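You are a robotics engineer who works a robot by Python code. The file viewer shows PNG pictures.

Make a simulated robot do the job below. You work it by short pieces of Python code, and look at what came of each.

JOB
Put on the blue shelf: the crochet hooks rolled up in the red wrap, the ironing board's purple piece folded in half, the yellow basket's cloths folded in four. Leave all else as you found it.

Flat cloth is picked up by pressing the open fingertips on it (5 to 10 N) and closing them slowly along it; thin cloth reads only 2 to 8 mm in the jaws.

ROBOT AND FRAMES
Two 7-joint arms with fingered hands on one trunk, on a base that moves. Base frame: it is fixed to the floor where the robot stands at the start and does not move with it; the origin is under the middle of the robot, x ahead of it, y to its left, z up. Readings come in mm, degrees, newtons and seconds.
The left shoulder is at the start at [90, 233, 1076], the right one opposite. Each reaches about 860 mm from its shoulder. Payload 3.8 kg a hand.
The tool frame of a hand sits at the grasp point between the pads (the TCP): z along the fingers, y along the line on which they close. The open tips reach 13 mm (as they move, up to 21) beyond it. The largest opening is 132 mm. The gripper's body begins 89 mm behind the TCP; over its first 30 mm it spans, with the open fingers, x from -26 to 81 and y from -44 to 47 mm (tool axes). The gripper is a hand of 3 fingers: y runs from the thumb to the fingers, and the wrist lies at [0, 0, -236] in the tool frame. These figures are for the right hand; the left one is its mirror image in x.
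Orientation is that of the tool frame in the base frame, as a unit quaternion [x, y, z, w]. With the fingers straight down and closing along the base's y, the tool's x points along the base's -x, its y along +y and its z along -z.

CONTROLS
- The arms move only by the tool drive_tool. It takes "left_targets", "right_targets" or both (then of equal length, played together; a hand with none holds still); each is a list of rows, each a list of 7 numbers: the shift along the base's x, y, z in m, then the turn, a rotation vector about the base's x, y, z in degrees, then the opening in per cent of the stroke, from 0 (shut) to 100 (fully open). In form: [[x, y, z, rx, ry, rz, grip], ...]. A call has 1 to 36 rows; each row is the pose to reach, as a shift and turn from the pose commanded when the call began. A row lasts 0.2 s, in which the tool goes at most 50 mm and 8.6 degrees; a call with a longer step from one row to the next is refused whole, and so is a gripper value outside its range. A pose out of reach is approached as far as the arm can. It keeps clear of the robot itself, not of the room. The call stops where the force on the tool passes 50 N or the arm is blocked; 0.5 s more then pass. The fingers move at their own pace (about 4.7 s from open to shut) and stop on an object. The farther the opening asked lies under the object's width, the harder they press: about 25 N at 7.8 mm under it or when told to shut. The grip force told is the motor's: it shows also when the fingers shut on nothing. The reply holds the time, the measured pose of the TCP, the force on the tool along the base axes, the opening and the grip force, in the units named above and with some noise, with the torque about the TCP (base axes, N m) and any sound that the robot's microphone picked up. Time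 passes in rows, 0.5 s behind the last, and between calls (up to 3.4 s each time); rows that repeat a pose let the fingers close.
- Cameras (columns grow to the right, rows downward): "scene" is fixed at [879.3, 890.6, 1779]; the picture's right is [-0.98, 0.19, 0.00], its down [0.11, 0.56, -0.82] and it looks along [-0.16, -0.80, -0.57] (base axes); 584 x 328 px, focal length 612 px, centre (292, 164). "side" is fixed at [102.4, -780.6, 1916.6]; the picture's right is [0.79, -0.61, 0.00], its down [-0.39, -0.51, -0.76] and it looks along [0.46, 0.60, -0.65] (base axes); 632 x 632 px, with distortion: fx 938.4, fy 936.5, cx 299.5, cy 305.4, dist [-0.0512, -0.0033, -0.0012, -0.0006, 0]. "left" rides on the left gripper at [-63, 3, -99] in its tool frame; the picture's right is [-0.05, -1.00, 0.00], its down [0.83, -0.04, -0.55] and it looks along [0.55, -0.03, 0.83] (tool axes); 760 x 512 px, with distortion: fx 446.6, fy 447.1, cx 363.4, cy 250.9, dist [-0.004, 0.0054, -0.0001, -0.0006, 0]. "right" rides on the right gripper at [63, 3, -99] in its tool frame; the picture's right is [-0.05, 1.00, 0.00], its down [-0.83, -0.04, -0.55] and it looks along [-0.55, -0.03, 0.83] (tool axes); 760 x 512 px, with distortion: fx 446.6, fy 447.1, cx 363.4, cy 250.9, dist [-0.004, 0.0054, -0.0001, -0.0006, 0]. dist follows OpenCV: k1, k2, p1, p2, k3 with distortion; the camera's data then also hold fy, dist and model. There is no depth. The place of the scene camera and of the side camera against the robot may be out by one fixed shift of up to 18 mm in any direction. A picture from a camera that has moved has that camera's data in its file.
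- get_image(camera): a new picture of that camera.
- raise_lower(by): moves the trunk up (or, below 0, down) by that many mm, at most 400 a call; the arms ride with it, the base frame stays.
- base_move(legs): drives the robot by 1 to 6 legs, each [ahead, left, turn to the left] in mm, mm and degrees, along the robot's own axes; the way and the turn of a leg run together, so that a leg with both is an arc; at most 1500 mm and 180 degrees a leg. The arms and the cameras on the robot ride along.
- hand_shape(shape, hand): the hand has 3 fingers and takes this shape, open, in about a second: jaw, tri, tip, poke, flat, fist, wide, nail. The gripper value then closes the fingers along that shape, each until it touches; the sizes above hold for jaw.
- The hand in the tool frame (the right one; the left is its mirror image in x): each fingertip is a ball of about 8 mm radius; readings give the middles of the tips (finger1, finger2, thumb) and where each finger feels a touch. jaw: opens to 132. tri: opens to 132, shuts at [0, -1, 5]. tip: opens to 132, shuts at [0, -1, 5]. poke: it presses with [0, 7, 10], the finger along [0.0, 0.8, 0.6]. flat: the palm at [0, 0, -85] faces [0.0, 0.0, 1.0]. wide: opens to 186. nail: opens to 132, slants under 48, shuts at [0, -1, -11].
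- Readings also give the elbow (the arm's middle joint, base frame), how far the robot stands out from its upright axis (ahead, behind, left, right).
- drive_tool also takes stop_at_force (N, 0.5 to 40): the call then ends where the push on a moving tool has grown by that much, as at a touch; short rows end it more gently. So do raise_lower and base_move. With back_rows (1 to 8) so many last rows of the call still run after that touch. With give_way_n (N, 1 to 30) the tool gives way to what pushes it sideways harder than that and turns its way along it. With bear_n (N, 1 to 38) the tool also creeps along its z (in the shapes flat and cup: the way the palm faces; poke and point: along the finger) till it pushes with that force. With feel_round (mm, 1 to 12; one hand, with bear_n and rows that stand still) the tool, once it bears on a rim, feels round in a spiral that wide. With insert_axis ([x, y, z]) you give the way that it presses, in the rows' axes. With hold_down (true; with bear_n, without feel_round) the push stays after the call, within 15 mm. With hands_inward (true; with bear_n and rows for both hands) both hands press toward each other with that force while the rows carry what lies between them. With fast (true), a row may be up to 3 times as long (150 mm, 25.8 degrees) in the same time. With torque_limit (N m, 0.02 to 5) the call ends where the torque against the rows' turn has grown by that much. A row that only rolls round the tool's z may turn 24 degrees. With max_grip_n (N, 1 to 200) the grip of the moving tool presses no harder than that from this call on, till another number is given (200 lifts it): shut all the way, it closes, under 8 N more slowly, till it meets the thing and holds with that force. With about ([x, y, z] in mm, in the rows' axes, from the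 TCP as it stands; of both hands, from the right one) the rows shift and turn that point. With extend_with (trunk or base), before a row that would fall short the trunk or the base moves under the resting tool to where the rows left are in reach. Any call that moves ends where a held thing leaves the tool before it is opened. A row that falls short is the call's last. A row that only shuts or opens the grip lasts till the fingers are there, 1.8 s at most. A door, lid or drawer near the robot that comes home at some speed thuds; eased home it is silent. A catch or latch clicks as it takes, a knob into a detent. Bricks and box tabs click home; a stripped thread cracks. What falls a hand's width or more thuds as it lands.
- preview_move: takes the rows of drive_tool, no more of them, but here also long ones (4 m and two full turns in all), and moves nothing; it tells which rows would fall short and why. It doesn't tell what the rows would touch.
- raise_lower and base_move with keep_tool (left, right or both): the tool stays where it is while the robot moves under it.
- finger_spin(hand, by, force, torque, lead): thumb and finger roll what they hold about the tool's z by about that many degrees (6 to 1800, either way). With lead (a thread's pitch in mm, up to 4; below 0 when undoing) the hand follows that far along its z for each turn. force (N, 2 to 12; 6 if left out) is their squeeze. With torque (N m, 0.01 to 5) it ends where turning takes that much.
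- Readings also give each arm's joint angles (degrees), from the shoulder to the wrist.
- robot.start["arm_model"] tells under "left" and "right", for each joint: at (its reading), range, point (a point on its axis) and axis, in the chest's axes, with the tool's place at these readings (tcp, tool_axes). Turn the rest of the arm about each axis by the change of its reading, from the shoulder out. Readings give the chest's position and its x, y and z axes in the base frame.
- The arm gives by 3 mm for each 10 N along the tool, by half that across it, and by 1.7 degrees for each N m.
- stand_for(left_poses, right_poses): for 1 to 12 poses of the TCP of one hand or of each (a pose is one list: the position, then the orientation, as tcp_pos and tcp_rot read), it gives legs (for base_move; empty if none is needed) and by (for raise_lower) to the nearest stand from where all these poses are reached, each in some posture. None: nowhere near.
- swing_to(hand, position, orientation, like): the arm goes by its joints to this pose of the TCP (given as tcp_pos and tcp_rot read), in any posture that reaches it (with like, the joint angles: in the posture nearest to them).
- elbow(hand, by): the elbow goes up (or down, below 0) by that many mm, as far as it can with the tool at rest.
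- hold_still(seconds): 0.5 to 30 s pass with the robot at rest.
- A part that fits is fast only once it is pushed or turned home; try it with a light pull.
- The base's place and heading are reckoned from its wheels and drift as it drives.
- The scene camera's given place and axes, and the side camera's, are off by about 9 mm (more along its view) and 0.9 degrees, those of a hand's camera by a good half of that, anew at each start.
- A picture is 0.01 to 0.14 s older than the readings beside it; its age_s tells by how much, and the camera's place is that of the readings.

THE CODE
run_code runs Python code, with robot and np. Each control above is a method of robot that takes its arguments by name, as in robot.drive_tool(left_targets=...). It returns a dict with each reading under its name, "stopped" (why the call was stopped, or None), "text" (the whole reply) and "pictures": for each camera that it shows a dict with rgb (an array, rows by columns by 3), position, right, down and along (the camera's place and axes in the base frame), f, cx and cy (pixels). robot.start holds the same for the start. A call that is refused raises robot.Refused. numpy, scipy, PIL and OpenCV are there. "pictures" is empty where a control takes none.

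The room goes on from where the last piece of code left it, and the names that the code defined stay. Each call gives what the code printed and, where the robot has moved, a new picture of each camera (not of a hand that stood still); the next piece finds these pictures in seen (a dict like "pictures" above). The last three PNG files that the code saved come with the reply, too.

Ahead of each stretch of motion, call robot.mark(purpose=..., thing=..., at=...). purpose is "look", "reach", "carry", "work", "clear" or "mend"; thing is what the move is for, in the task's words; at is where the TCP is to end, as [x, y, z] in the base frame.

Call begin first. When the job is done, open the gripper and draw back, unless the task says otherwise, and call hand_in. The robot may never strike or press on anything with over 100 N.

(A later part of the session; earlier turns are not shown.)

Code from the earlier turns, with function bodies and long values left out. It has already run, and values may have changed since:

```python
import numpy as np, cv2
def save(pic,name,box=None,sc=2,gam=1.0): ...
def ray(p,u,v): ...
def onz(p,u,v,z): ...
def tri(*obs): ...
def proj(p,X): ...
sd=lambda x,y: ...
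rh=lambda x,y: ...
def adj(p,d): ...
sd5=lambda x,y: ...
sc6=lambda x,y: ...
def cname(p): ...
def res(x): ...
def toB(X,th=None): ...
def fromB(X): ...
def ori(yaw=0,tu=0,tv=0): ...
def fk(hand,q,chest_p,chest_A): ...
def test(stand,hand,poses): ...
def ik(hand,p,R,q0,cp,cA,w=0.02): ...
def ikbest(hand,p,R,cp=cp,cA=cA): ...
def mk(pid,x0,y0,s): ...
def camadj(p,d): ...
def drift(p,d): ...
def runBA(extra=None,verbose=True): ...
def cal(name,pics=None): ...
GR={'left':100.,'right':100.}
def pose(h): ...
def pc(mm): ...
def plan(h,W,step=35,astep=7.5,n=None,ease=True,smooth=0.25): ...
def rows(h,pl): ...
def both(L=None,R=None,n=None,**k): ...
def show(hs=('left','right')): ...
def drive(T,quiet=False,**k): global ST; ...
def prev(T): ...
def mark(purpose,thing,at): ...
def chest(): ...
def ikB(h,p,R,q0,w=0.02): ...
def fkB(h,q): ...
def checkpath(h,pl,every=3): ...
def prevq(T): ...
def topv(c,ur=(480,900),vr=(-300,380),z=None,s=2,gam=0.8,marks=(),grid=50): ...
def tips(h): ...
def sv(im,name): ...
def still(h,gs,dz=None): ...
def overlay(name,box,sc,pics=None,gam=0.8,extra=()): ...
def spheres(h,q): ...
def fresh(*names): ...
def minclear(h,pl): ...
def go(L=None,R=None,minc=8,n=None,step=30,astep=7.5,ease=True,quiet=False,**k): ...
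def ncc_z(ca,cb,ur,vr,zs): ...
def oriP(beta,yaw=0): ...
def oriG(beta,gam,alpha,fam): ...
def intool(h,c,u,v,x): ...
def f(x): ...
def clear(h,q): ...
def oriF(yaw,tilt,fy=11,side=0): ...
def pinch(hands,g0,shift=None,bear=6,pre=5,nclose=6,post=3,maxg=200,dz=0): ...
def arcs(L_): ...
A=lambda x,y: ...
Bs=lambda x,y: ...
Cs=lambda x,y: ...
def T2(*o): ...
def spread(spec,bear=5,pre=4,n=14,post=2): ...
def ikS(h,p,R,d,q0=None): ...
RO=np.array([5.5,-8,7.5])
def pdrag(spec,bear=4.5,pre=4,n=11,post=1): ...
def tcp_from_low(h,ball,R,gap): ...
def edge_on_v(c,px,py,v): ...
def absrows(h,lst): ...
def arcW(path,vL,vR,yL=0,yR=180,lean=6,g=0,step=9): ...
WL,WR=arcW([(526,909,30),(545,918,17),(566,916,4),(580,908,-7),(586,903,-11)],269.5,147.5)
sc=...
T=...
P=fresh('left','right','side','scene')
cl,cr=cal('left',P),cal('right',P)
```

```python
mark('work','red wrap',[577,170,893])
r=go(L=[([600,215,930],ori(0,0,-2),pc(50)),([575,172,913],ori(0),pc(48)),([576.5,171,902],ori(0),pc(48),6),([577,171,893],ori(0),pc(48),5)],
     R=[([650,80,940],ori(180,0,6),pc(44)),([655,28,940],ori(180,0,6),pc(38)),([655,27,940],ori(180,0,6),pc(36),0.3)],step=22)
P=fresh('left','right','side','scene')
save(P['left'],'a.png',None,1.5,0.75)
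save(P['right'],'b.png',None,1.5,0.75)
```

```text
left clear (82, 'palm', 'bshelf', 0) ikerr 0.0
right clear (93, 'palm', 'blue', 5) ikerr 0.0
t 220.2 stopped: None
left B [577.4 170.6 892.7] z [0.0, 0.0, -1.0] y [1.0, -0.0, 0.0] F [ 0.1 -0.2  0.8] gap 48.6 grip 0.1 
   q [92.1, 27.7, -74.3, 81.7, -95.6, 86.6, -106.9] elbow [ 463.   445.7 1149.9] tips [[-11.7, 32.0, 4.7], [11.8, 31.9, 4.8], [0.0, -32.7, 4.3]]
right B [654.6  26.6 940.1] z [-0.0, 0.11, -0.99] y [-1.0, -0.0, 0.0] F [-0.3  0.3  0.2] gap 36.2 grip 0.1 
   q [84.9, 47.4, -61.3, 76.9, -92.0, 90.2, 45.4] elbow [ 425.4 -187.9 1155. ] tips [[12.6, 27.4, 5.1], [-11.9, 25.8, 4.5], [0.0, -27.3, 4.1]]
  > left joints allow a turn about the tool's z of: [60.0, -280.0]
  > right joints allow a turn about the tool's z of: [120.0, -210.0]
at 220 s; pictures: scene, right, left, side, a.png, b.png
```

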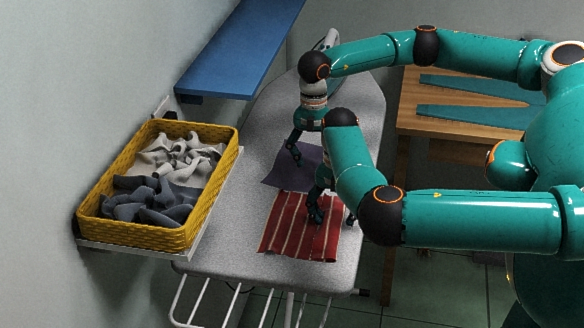

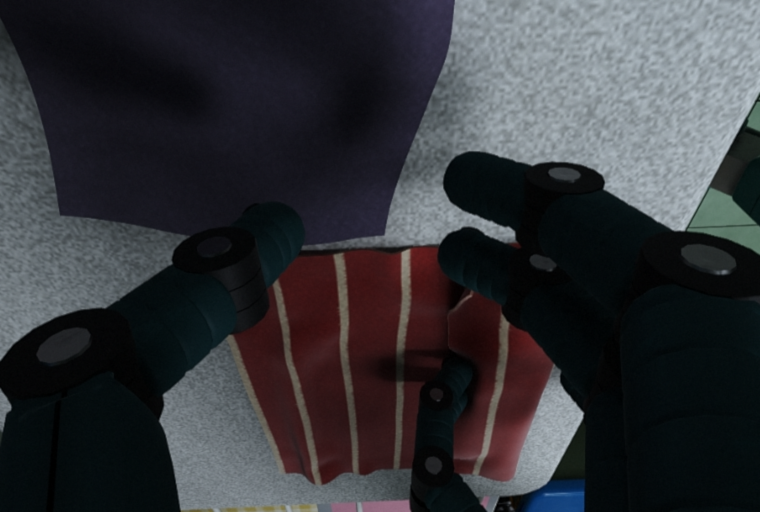

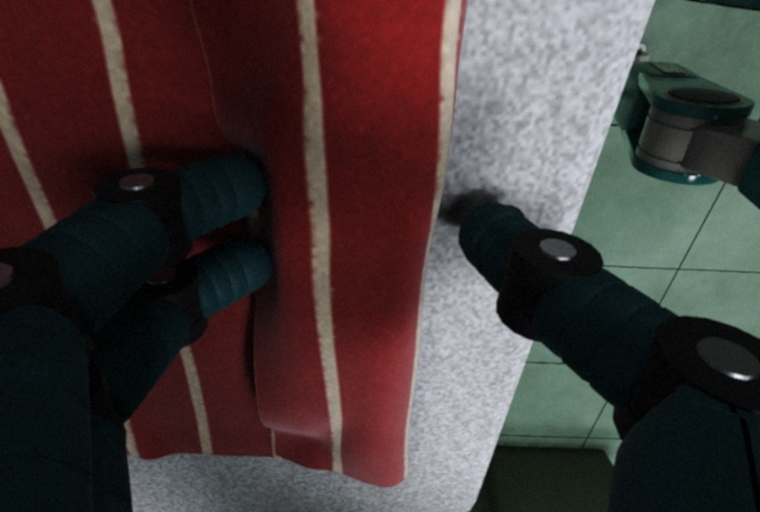

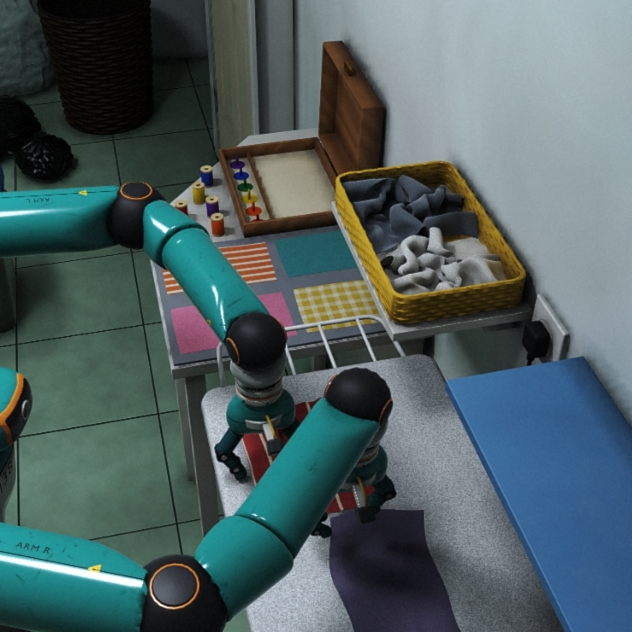

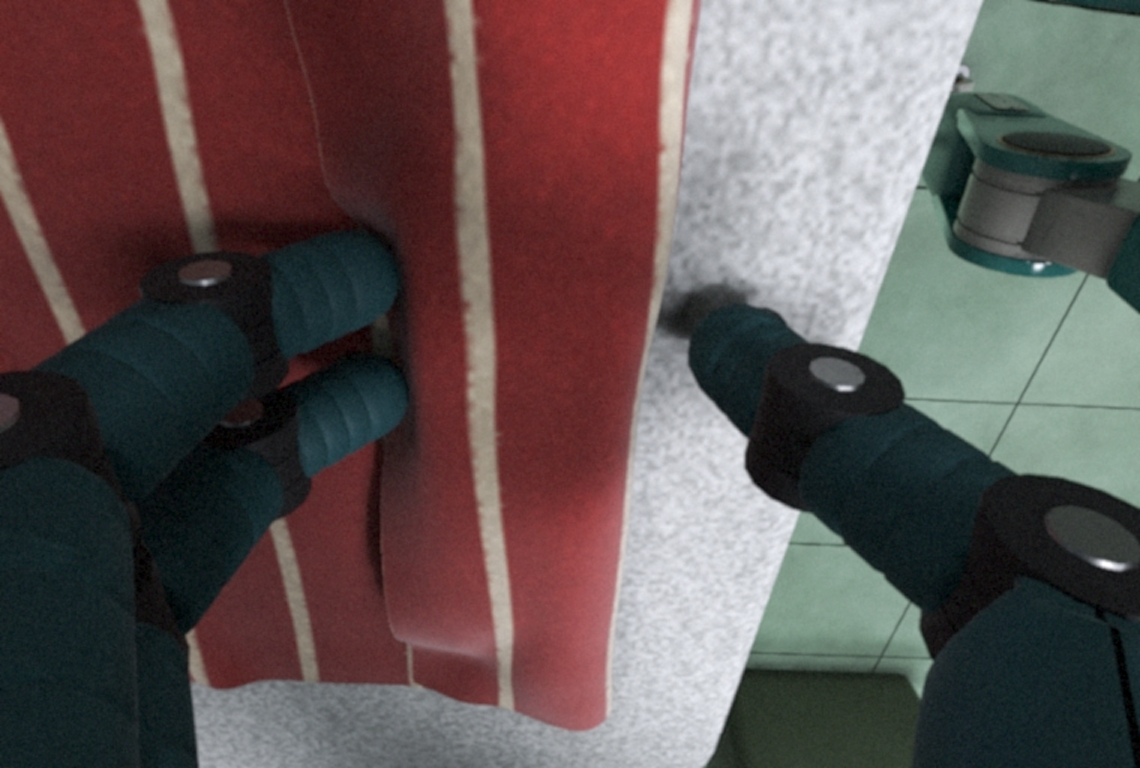

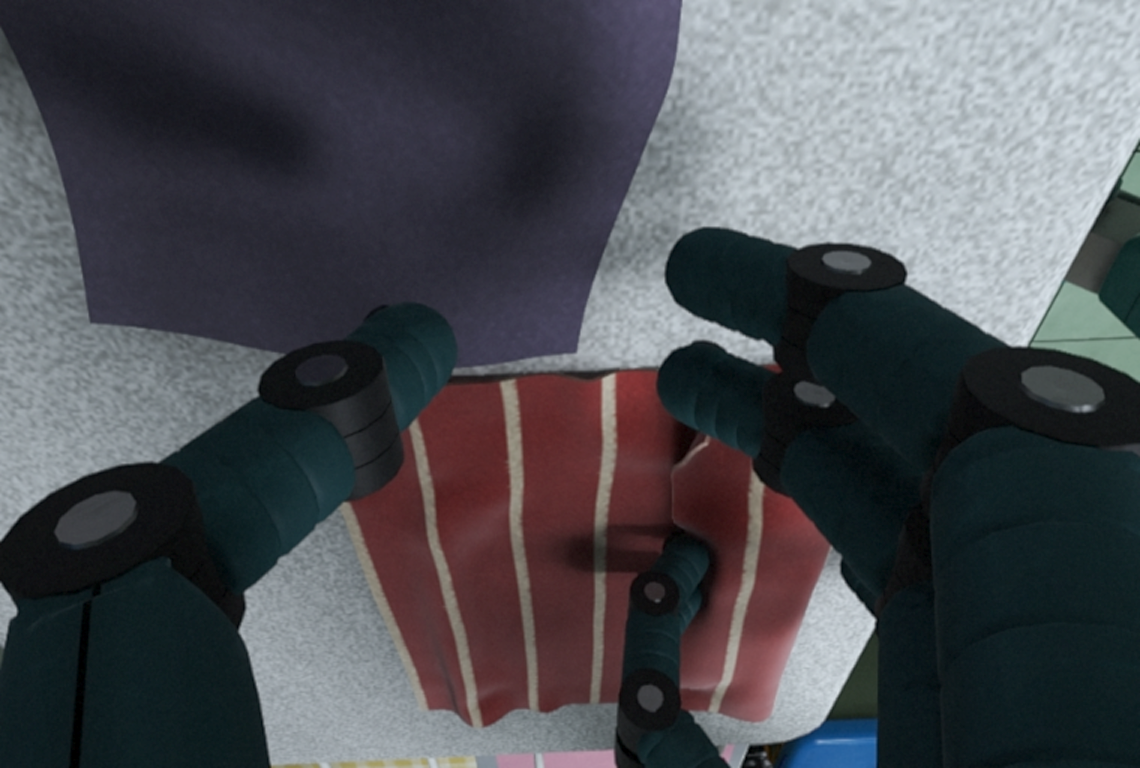

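```python
mark('work','red wrap',[576,240,894])
r=go(L=[([576.5,238,893.8],ori(0),pc(48),10),([578,243,903],ori(0),pc(48),8),([590,250,918],ori(0),pc(44),12)],
     R=[([660,92,938],ori(180,0,4),pc(36),10),([665,102,934],ori(180,0,2),pc(36),5)],step=12)
P=fresh('left','right','side','scene')
save(P['left'],'a.png',None,1.5,0.75)
sv(np.hstack([topv(cal('left',P),ur=(500,760),vr=(60,320),s=2.5,z=880,grid=20),topv(cal('right',P),ur=(500,760),vr=(60,320),s=2.5,z=887,grid=20)]),'b.png')
```

```text
left clear (125, 'palm', 'bshelf', 11) ikerr 0.0
right clear (90, 'hand', 'blue', 10) ikerr 0.0
t 223.1 stopped: None
left B [589.5 250.  918.4] z [-0.0, -0.0, -1.0] y [1.0, 0.0, -0.0] F [-0.2  0.2  0.1] gap 44.1 grip 0.0 
   q [90.7, 40.4, -72.1, 89.4, -92.7, 88.1, -111.5] elbow [ 453.1  515.6 1166. ] tips [[-11.9, 28.9, 4.9], [11.4, 30.2, 5.7], [-0.6, -31.2, 3.4]]
right B [665.2 102.2 934.1] z [0.01, 0.03, -1.0] y [-1.0, -0.0, -0.01] F [-0.3 -0.   0.3] gap 36.1 grip 0.1 
   q [90.4, 34.9, -65.2, 68.2, -95.7, 91.2, 50.0] elbow [ 450.5 -115.6 1157.9] tips [[12.6, 27.4, 5.1], [-11.9, 25.8, 4.5], [0.0, -27.3, 4.1]]
  > left joints allow a turn about the tool's z of: [60.0, -280.0]
  > right joints allow a turn about the tool's z of: [120.0, -220.0]
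at 223 s; pictures: scene, right, left, side, a.png, b.png
```

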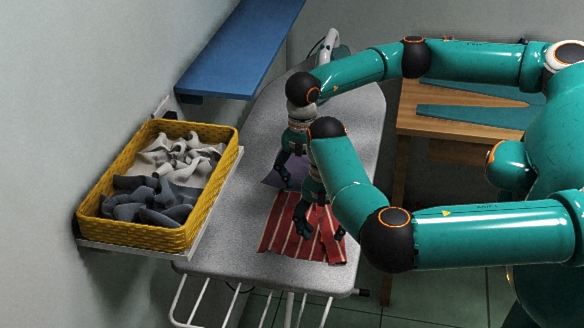

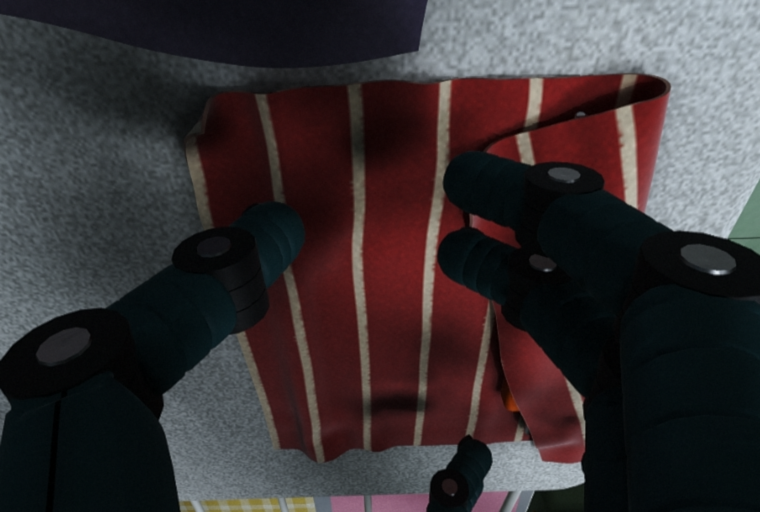

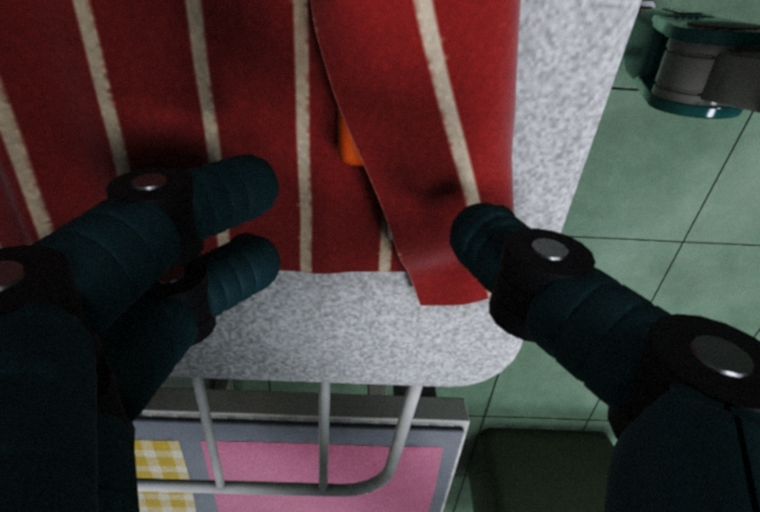

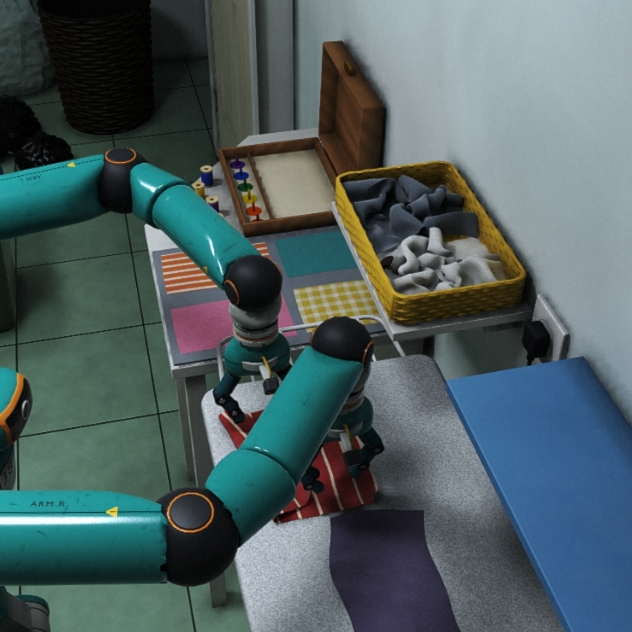

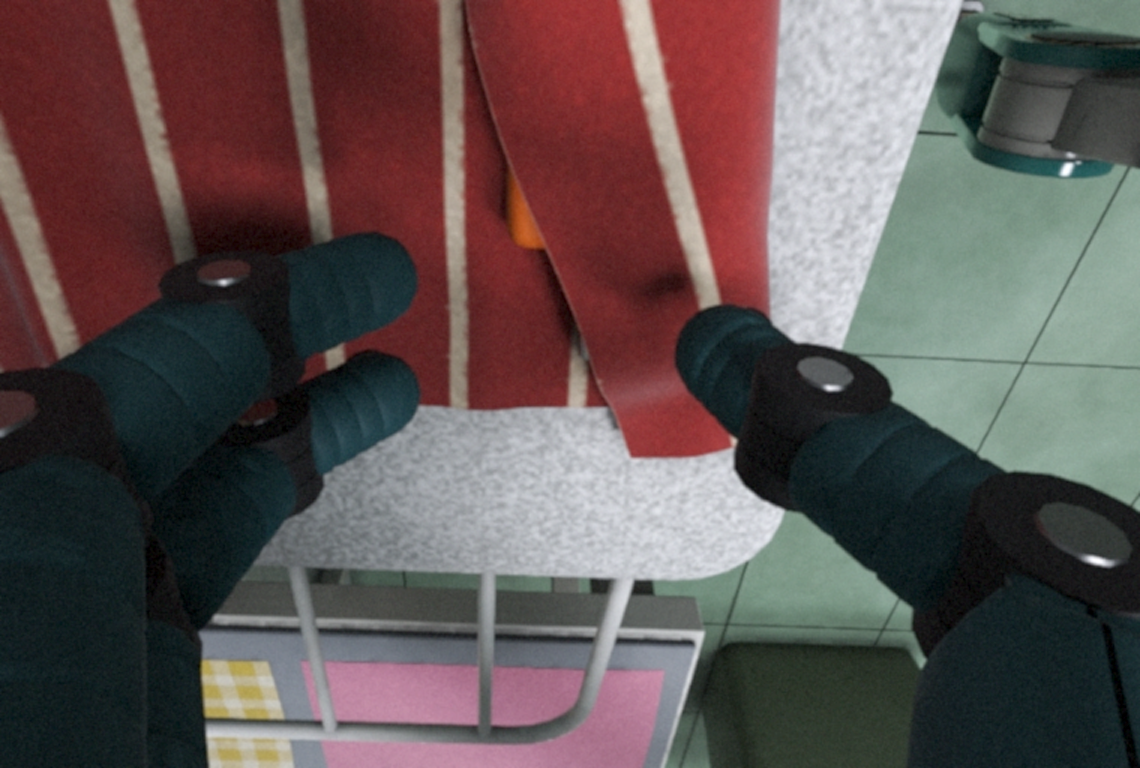

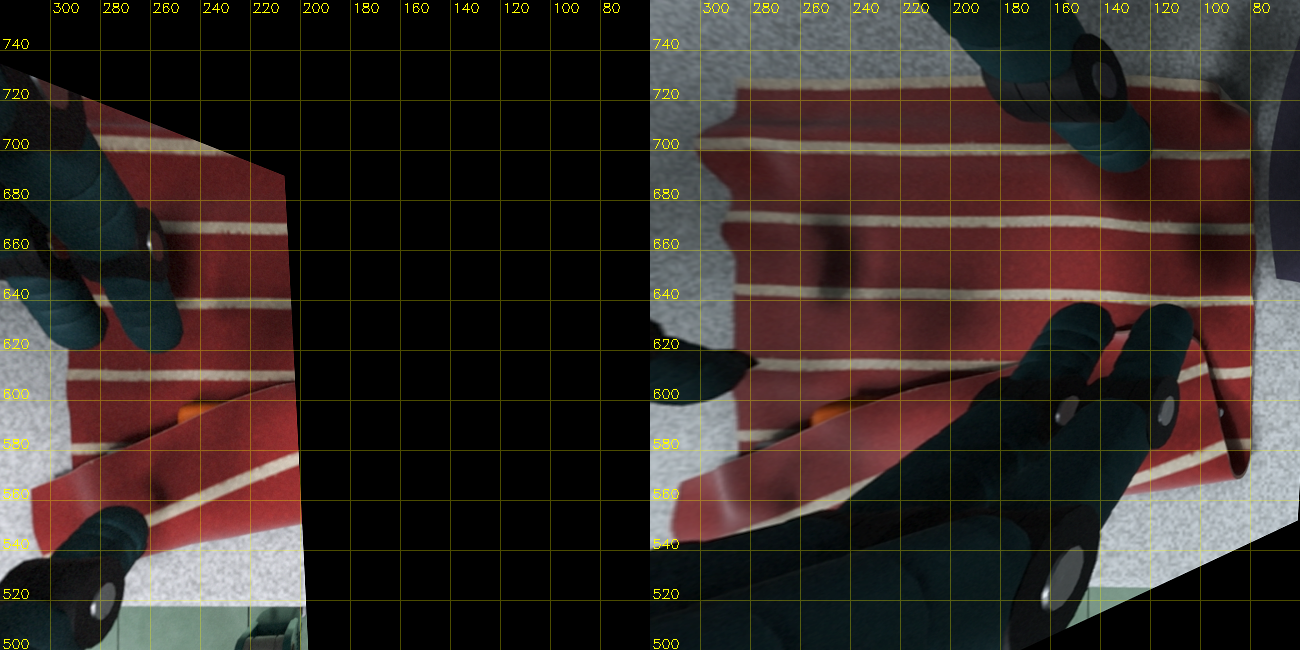

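```python
mark('mend','red wrap',[612,214,904])
r=go(L=[([594.5,224,916],ori(0),pc(44)),([594.5,220,907],ori(0),pc(44),6)],R=[([668,72,936],ori(180,0,4),pc(36))],step=14,quiet=True)
r=pdrag({'left':([16,-5,0],0,GR['left'],GR['left'])},bear=1.3,pre=4,n=5,post=0)
P=fresh('left','right','side','scene')
sv(np.hstack([topv(cal('left',P),ur=(500,760),vr=(60,320),s=2.5,z=889,grid=20),topv(cal('right',P),ur=(500,760),vr=(60,320),s=2.5,z=896,grid=20)]),'b.png')
```

```text
t 226.8 stopped: None
left B [610.4 215.5 903.6] z [0.01, 0.0, -1.0] y [1.0, -0.0, 0.01] F [-0.3 -0.   0.3] gap 44.6 grip 0.0 
   q [91.9, 32.9, -73.4, 79.4, -94.2, 86.9, -114.4] elbow [ 461.1  474.4 1157.9] tips [[-12.6, 29.8, 4.9], [12.1, 31.0, 5.8], [-0.6, -31.2, 3.4]]
  > left joints allow a turn about the tool's z of: [50.0, -290.0]
at 227 s; pictures: scene, right, left, side, b.png
```

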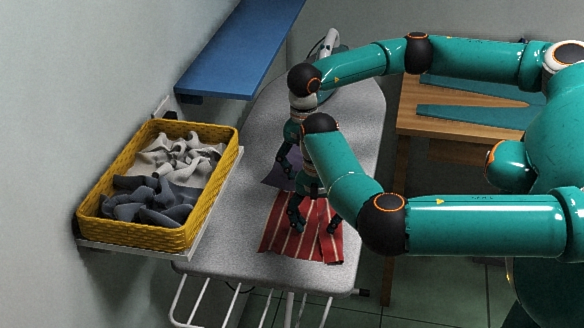

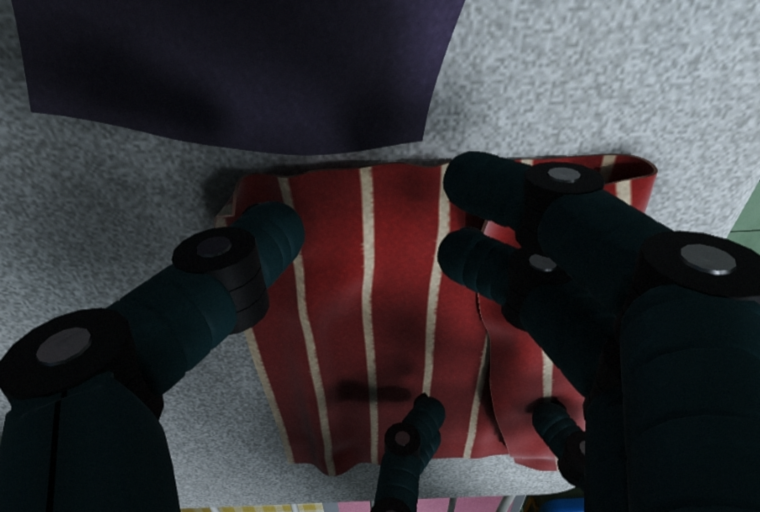

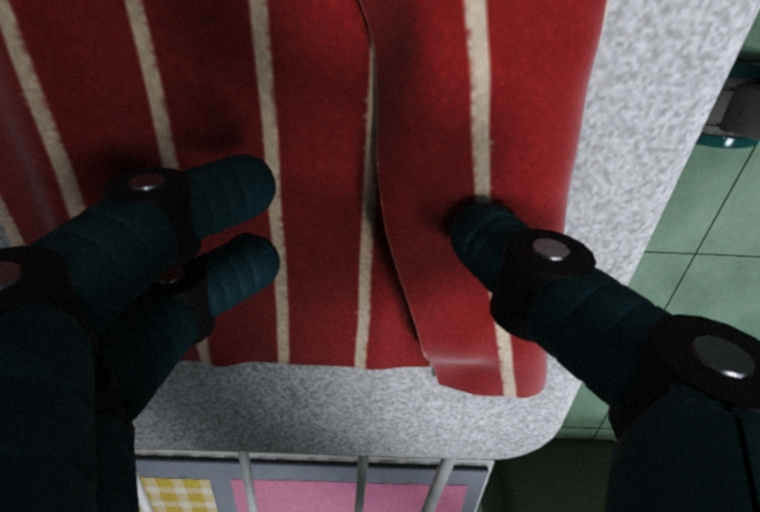

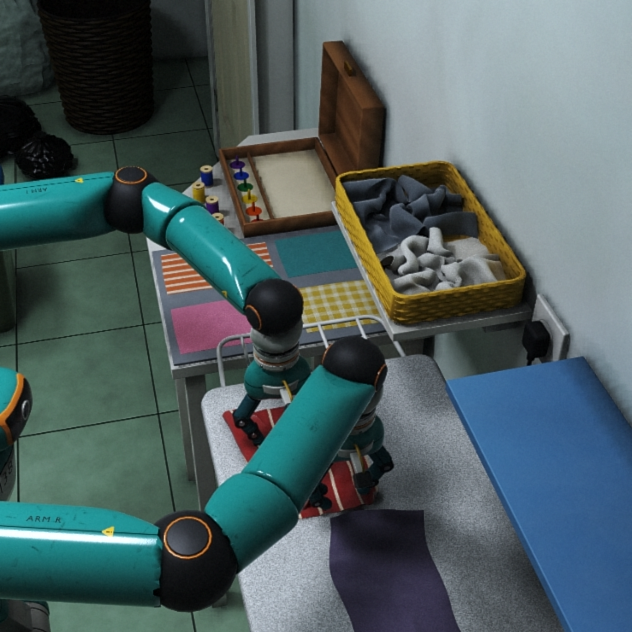

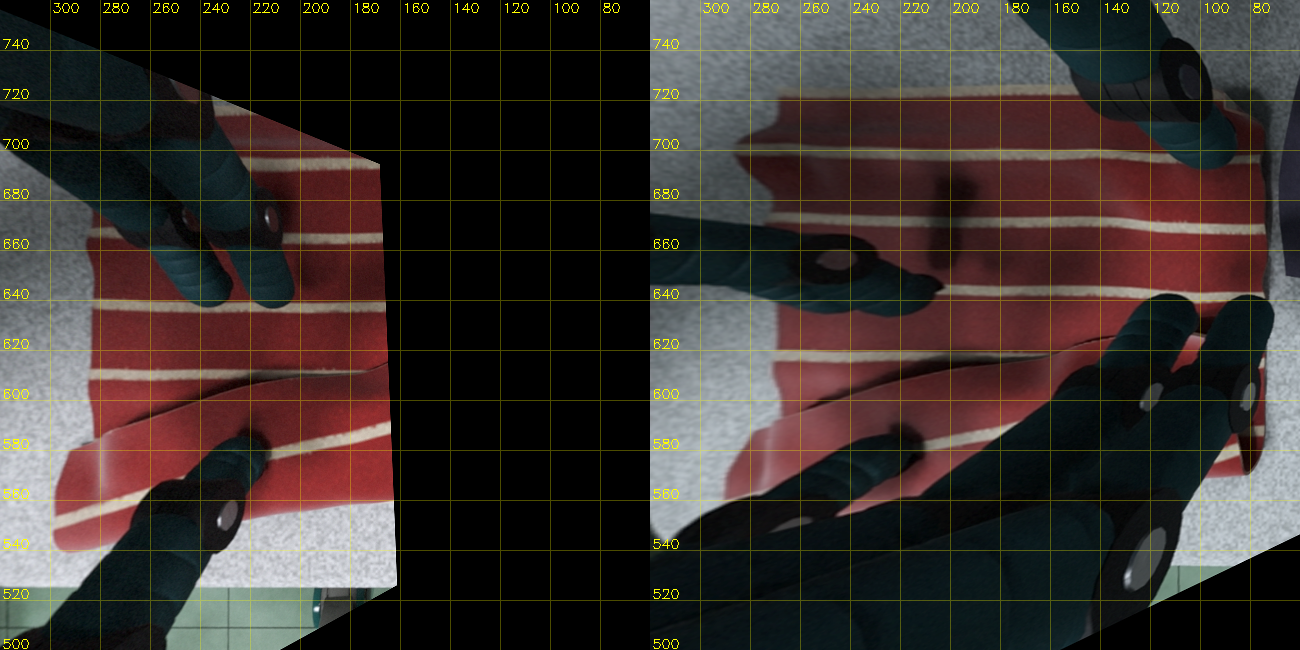

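```python
def th(u,v,z): return [u+31.2,v,z+3.5]
mark('mend','red wrap',th(586,260,897))
r=go(L=[(th(576,222,908),ori(0),None,8),(th(559,262,908),ori(0),None,16),(th(557,267,899.3),ori(0),None,6),(th(573,263.5,899),ori(0),None,5),(th(586,260,897),ori(0),None,5)],step=10)
P=fresh('left','right','side','scene')
sv(np.hstack([topv(cal('left',P),ur=(500,760),vr=(60,320),s=2.5,z=889,grid=20),topv(cal('right',P),ur=(500,760),vr=(60,320),s=2.5,z=896,grid=20)]),'b.png')
```

```text
left clear (103, 'palm', 'bshelf', 13) ikerr 0.0
t 229.9 stopped: None
left B [616.9 259.6 901.3] z [-0.0, 0.0, -1.0] y [1.0, 0.0, -0.0] F [-1.1  0.2  2.5] gap 44.8 grip 0.0 
   q [89.8, 38.8, -72.9, 81.9, -93.5, 86.6, -117.6] elbow [ 454.   508.2 1158. ] tips [[-12.6, 29.8, 4.9], [12.1, 31.0, 5.8], [-0.6, -31.2, 3.4]]
  > left joints allow a turn about the tool's z of: [50.0, -290.0]
at 230 s; pictures: scene, left, side, b.png
```

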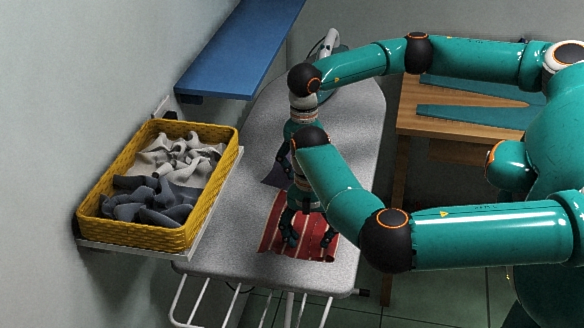

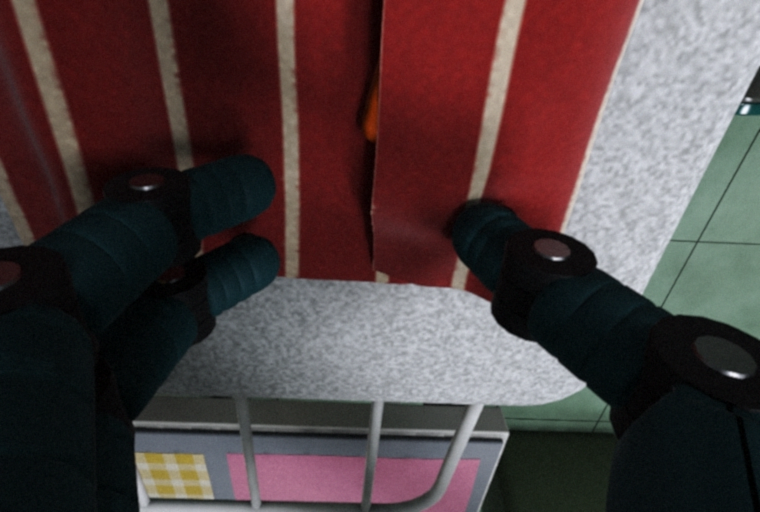

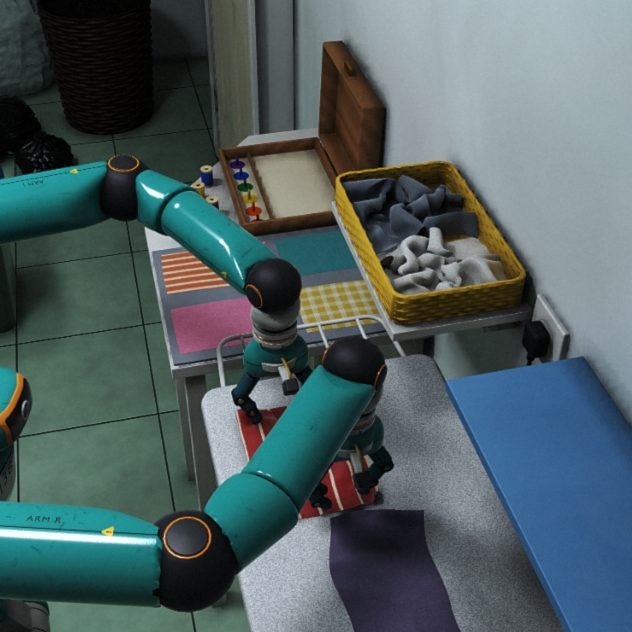

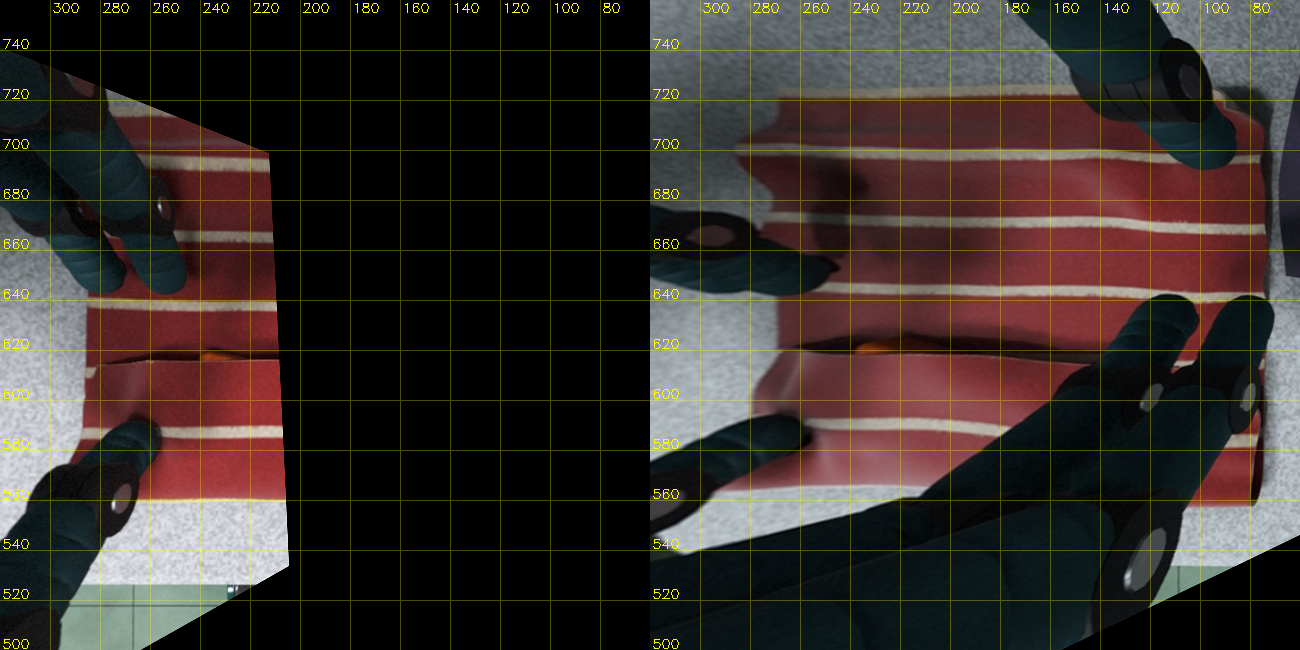

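```python
mark('reach','red wrap',[598,200,891])
pl,_=pose('left')
r=go(L=[(pl+[-1,-2,13],ori(0),pc(50),7),([600,206,916],ori(0),pc(78),9),([598,201,897],ori(0),pc(81),7)],
     R=[([600,30,945],ori(180,8,5),pc(70))],step=12)
P=fresh('left','right','side','scene')
sv(np.hstack([topv(cal('left',P),ur=(500,760),vr=(60,320),s=2.5,z=886,grid=20,marks=tips('left')),topv(cal('right',P),ur=(500,760),vr=(60,320),s=2.5,z=893,grid=20)]),'b.png')
save(P['right'],'a.png',None,1.5,0.75)
```

```text
left clear (100, 'palm', 'bshelf', 1) ikerr 0.0
right clear (88, 'palm', 'blue', 0) ikerr 0.0
t 232.7 stopped: None
left B [598.7 200.9 895.9] z [0.0, -0.0, -1.0] y [1.0, 0.0, 0.0] F [-0.5 -0.1  0.5] gap 80.0 grip 0.0 
   q [91.6, 31.3, -73.9, 80.5, -94.8, 86.4, -111.5] elbow [ 461.7  465.8 1152.9] tips [[-12.3, 48.6, 4.6], [12.7, 48.1, 5.1], [-0.7, -49.9, 4.5]]
right B [599.9  29.5 945.3] z [0.13, 0.09, -0.99] y [-0.99, 0.0, -0.13] F [-0.1  0.3  0.1] gap 69.0 grip 0.1 
   q [81.2, 56.6, -60.7, 101.7, -97.6, 86.1, 60.5] elbow [ 397.  -235.2 1159. ] tips [[11.9, 41.6, 5.4], [-12.1, 41.9, 5.4], [-0.1, -43.7, 4.3]]
  > left joints allow a turn about the tool's z of: [60.0, -290.0]
  > right joints allow a turn about the tool's z of: [110.0, -230.0]
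at 233 s; pictures: scene, right, left, side, b.png, a.png
```

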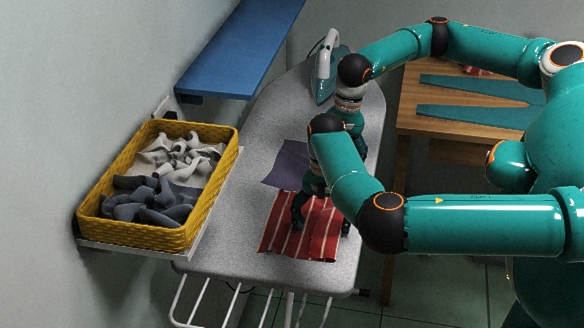

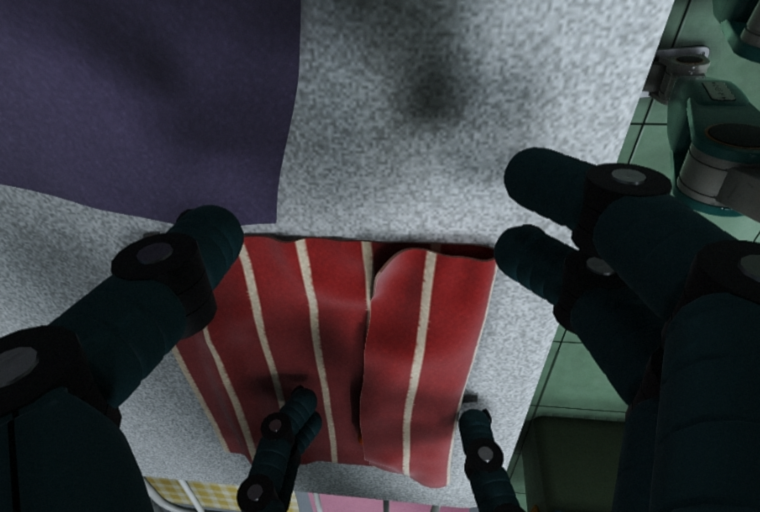

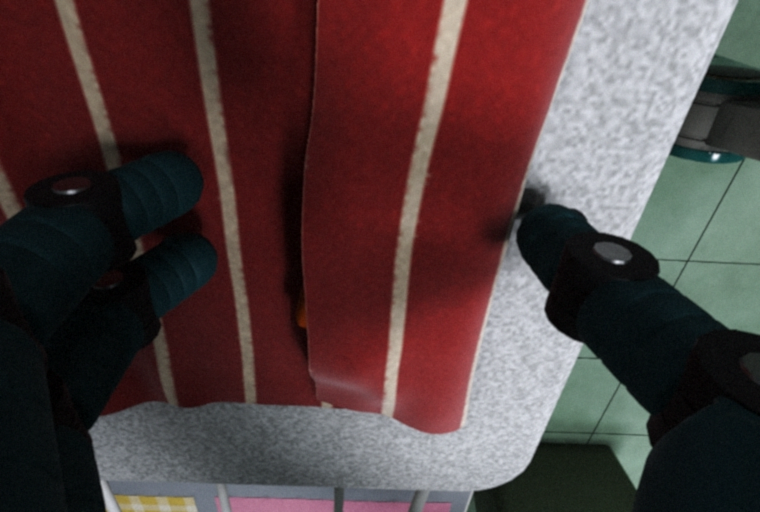

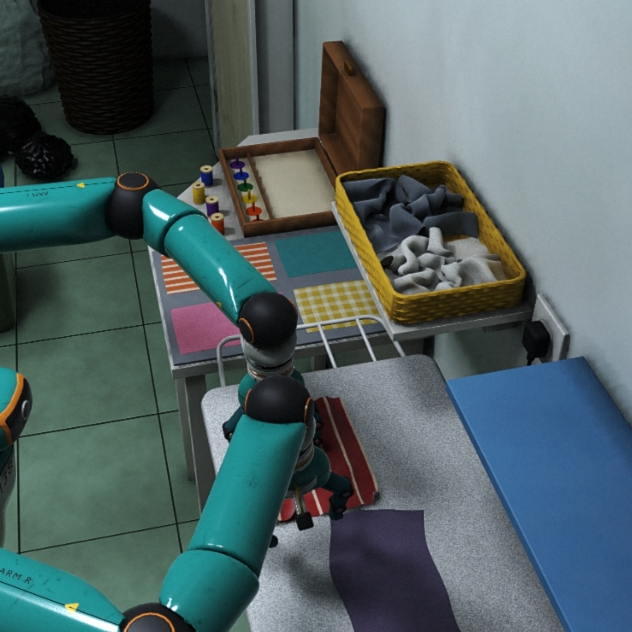

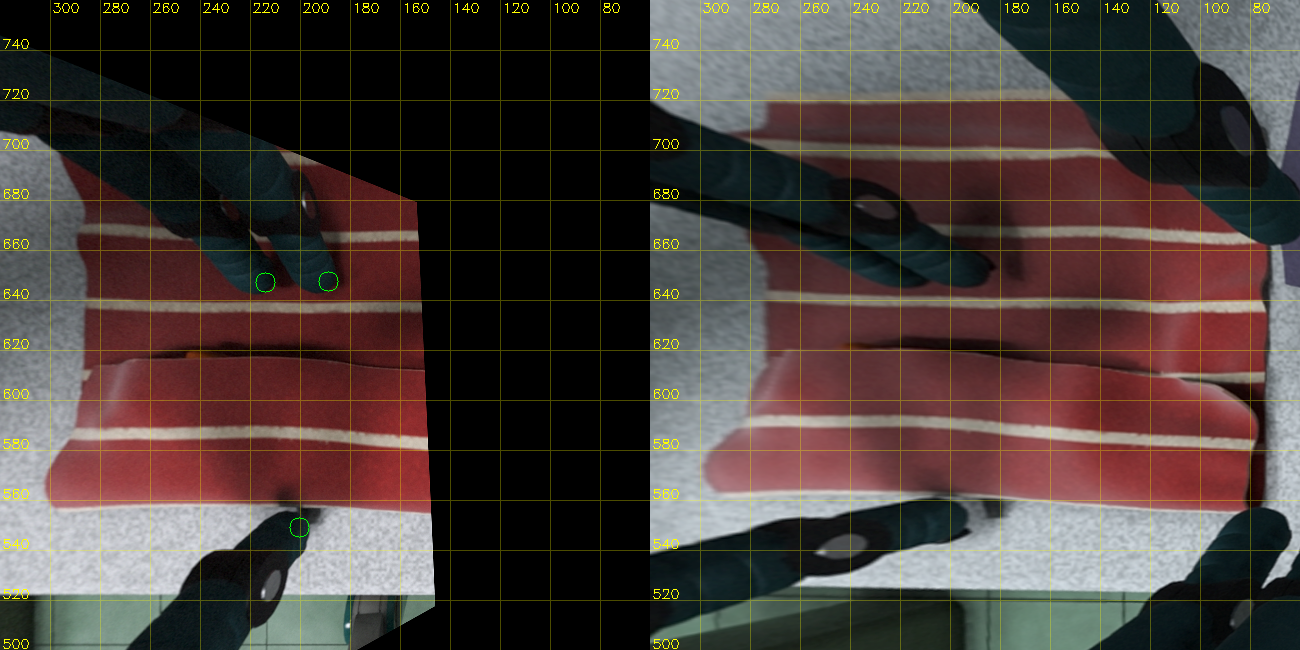

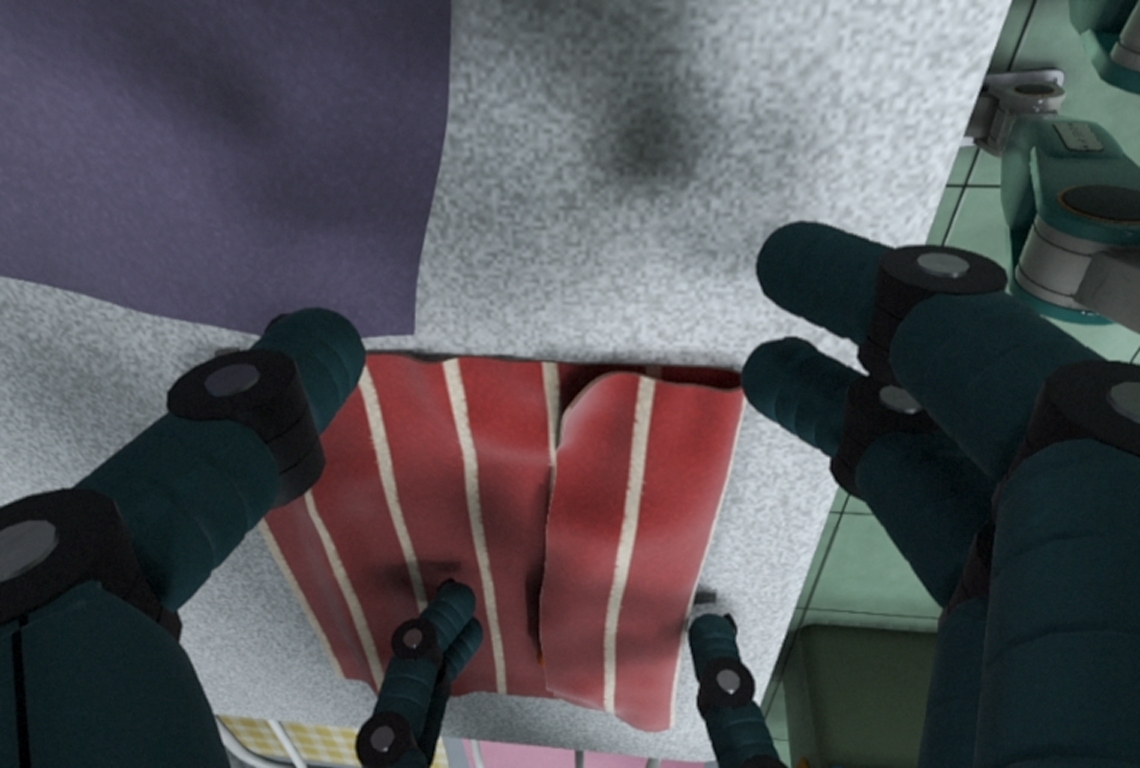

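```python
rw=[[0,0,0,0,0,0,pc(80)]]*3
for i in range(1,9):
    a=i/8;rw.append([float(x) for x in fromB(np.array([-15.*a,0,0]))/1000]+[0,0,0,pc(80-40*a)])
rw+=[rw[-1][:6]+[pc(30)]]
r=drive({'left_targets':rw},bear_n=4.5,max_grip_n=14)
P=fresh('left','right','side','scene')
save(P['left'],'b.png',None,1.5,0.75)
save(P['right'],'a.png',(200,200,600,512),3,0.75)
```

```text
t 235.6 stopped: None
left B [582.7 200.3 889.7] z [0.01, 0.0, -1.0] y [1.0, -0.01, 0.01] F [-0.2  0.5  7.6] gap 38.9 grip 13.9 
   q [90.7, 32.2, -74.4, 84.7, -95.7, 85.8, -108.7] elbow [ 460.7  472.9 1150. ] tips [[-11.6, 23.5, 3.7], [11.3, 32.3, 4.9], [0.0, -27.1, 4.3]]
  > left_touch: [[-9.9, 18.4, 4.4], [13.7, 26.0, 4.7], [-3.9, -18.1, 4.6]]
  > left joints allow a turn about the tool's z of: [60.0, -280.0]
at 236 s; pictures: scene, left, side, b.png, a.png
```

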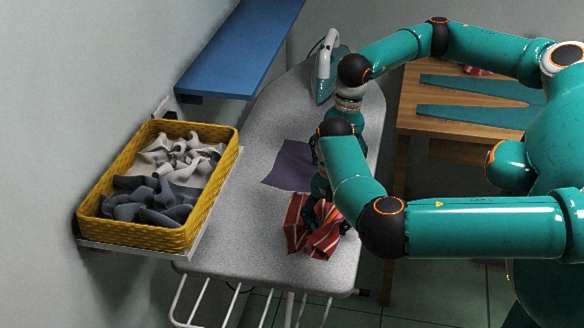

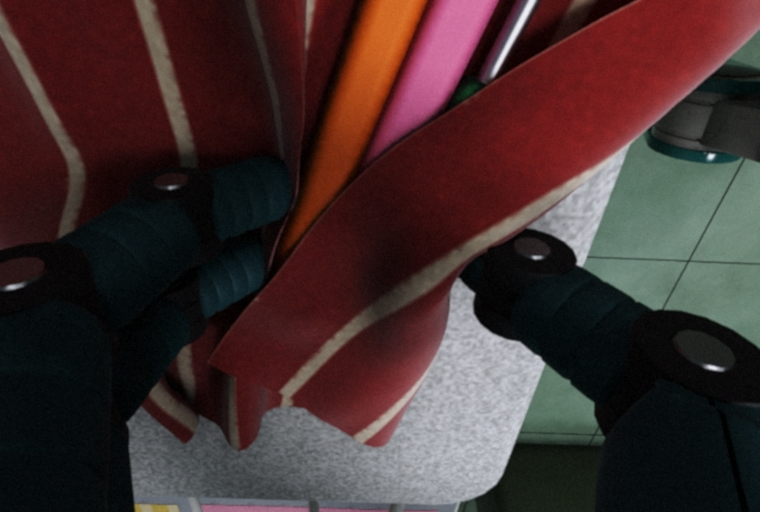

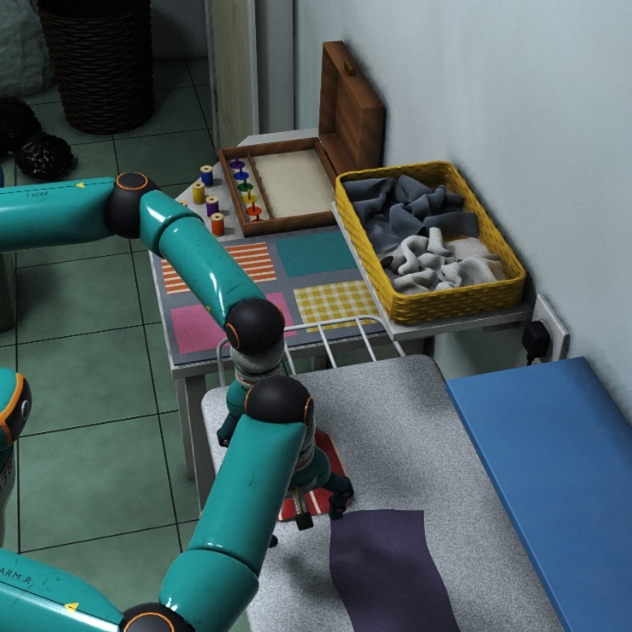

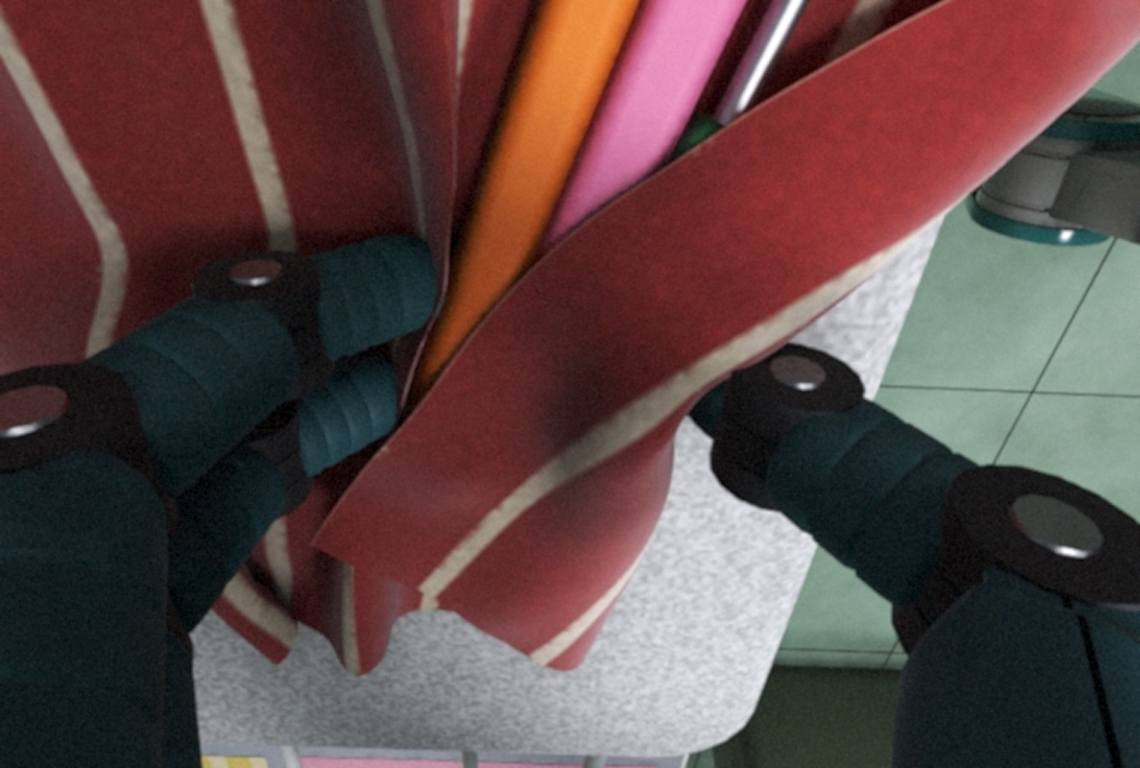

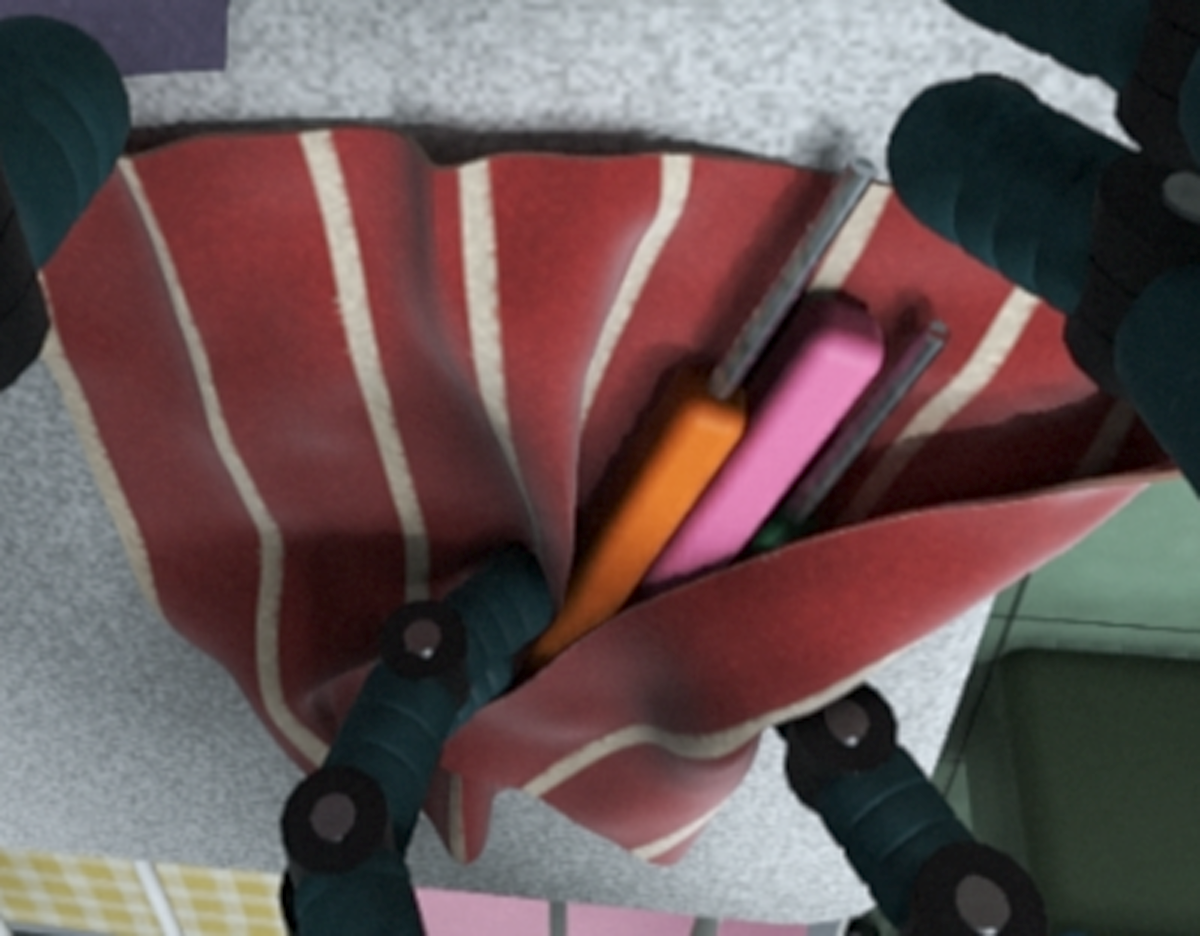

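```python
sv(np.hstack([topv(cal('left',P),ur=(460,740),vr=(60,320),s=2.5,z=884,grid=20,marks=tips('left')),topv(cal('right',P),ur=(460,740),vr=(60,320),s=2.5,z=889,grid=20)]),'b.png')
save(P['scene'],'c.png',(260,175,380,275),8,0.8)
```

```text
at 236 s; pictures: b.png, c.png
```

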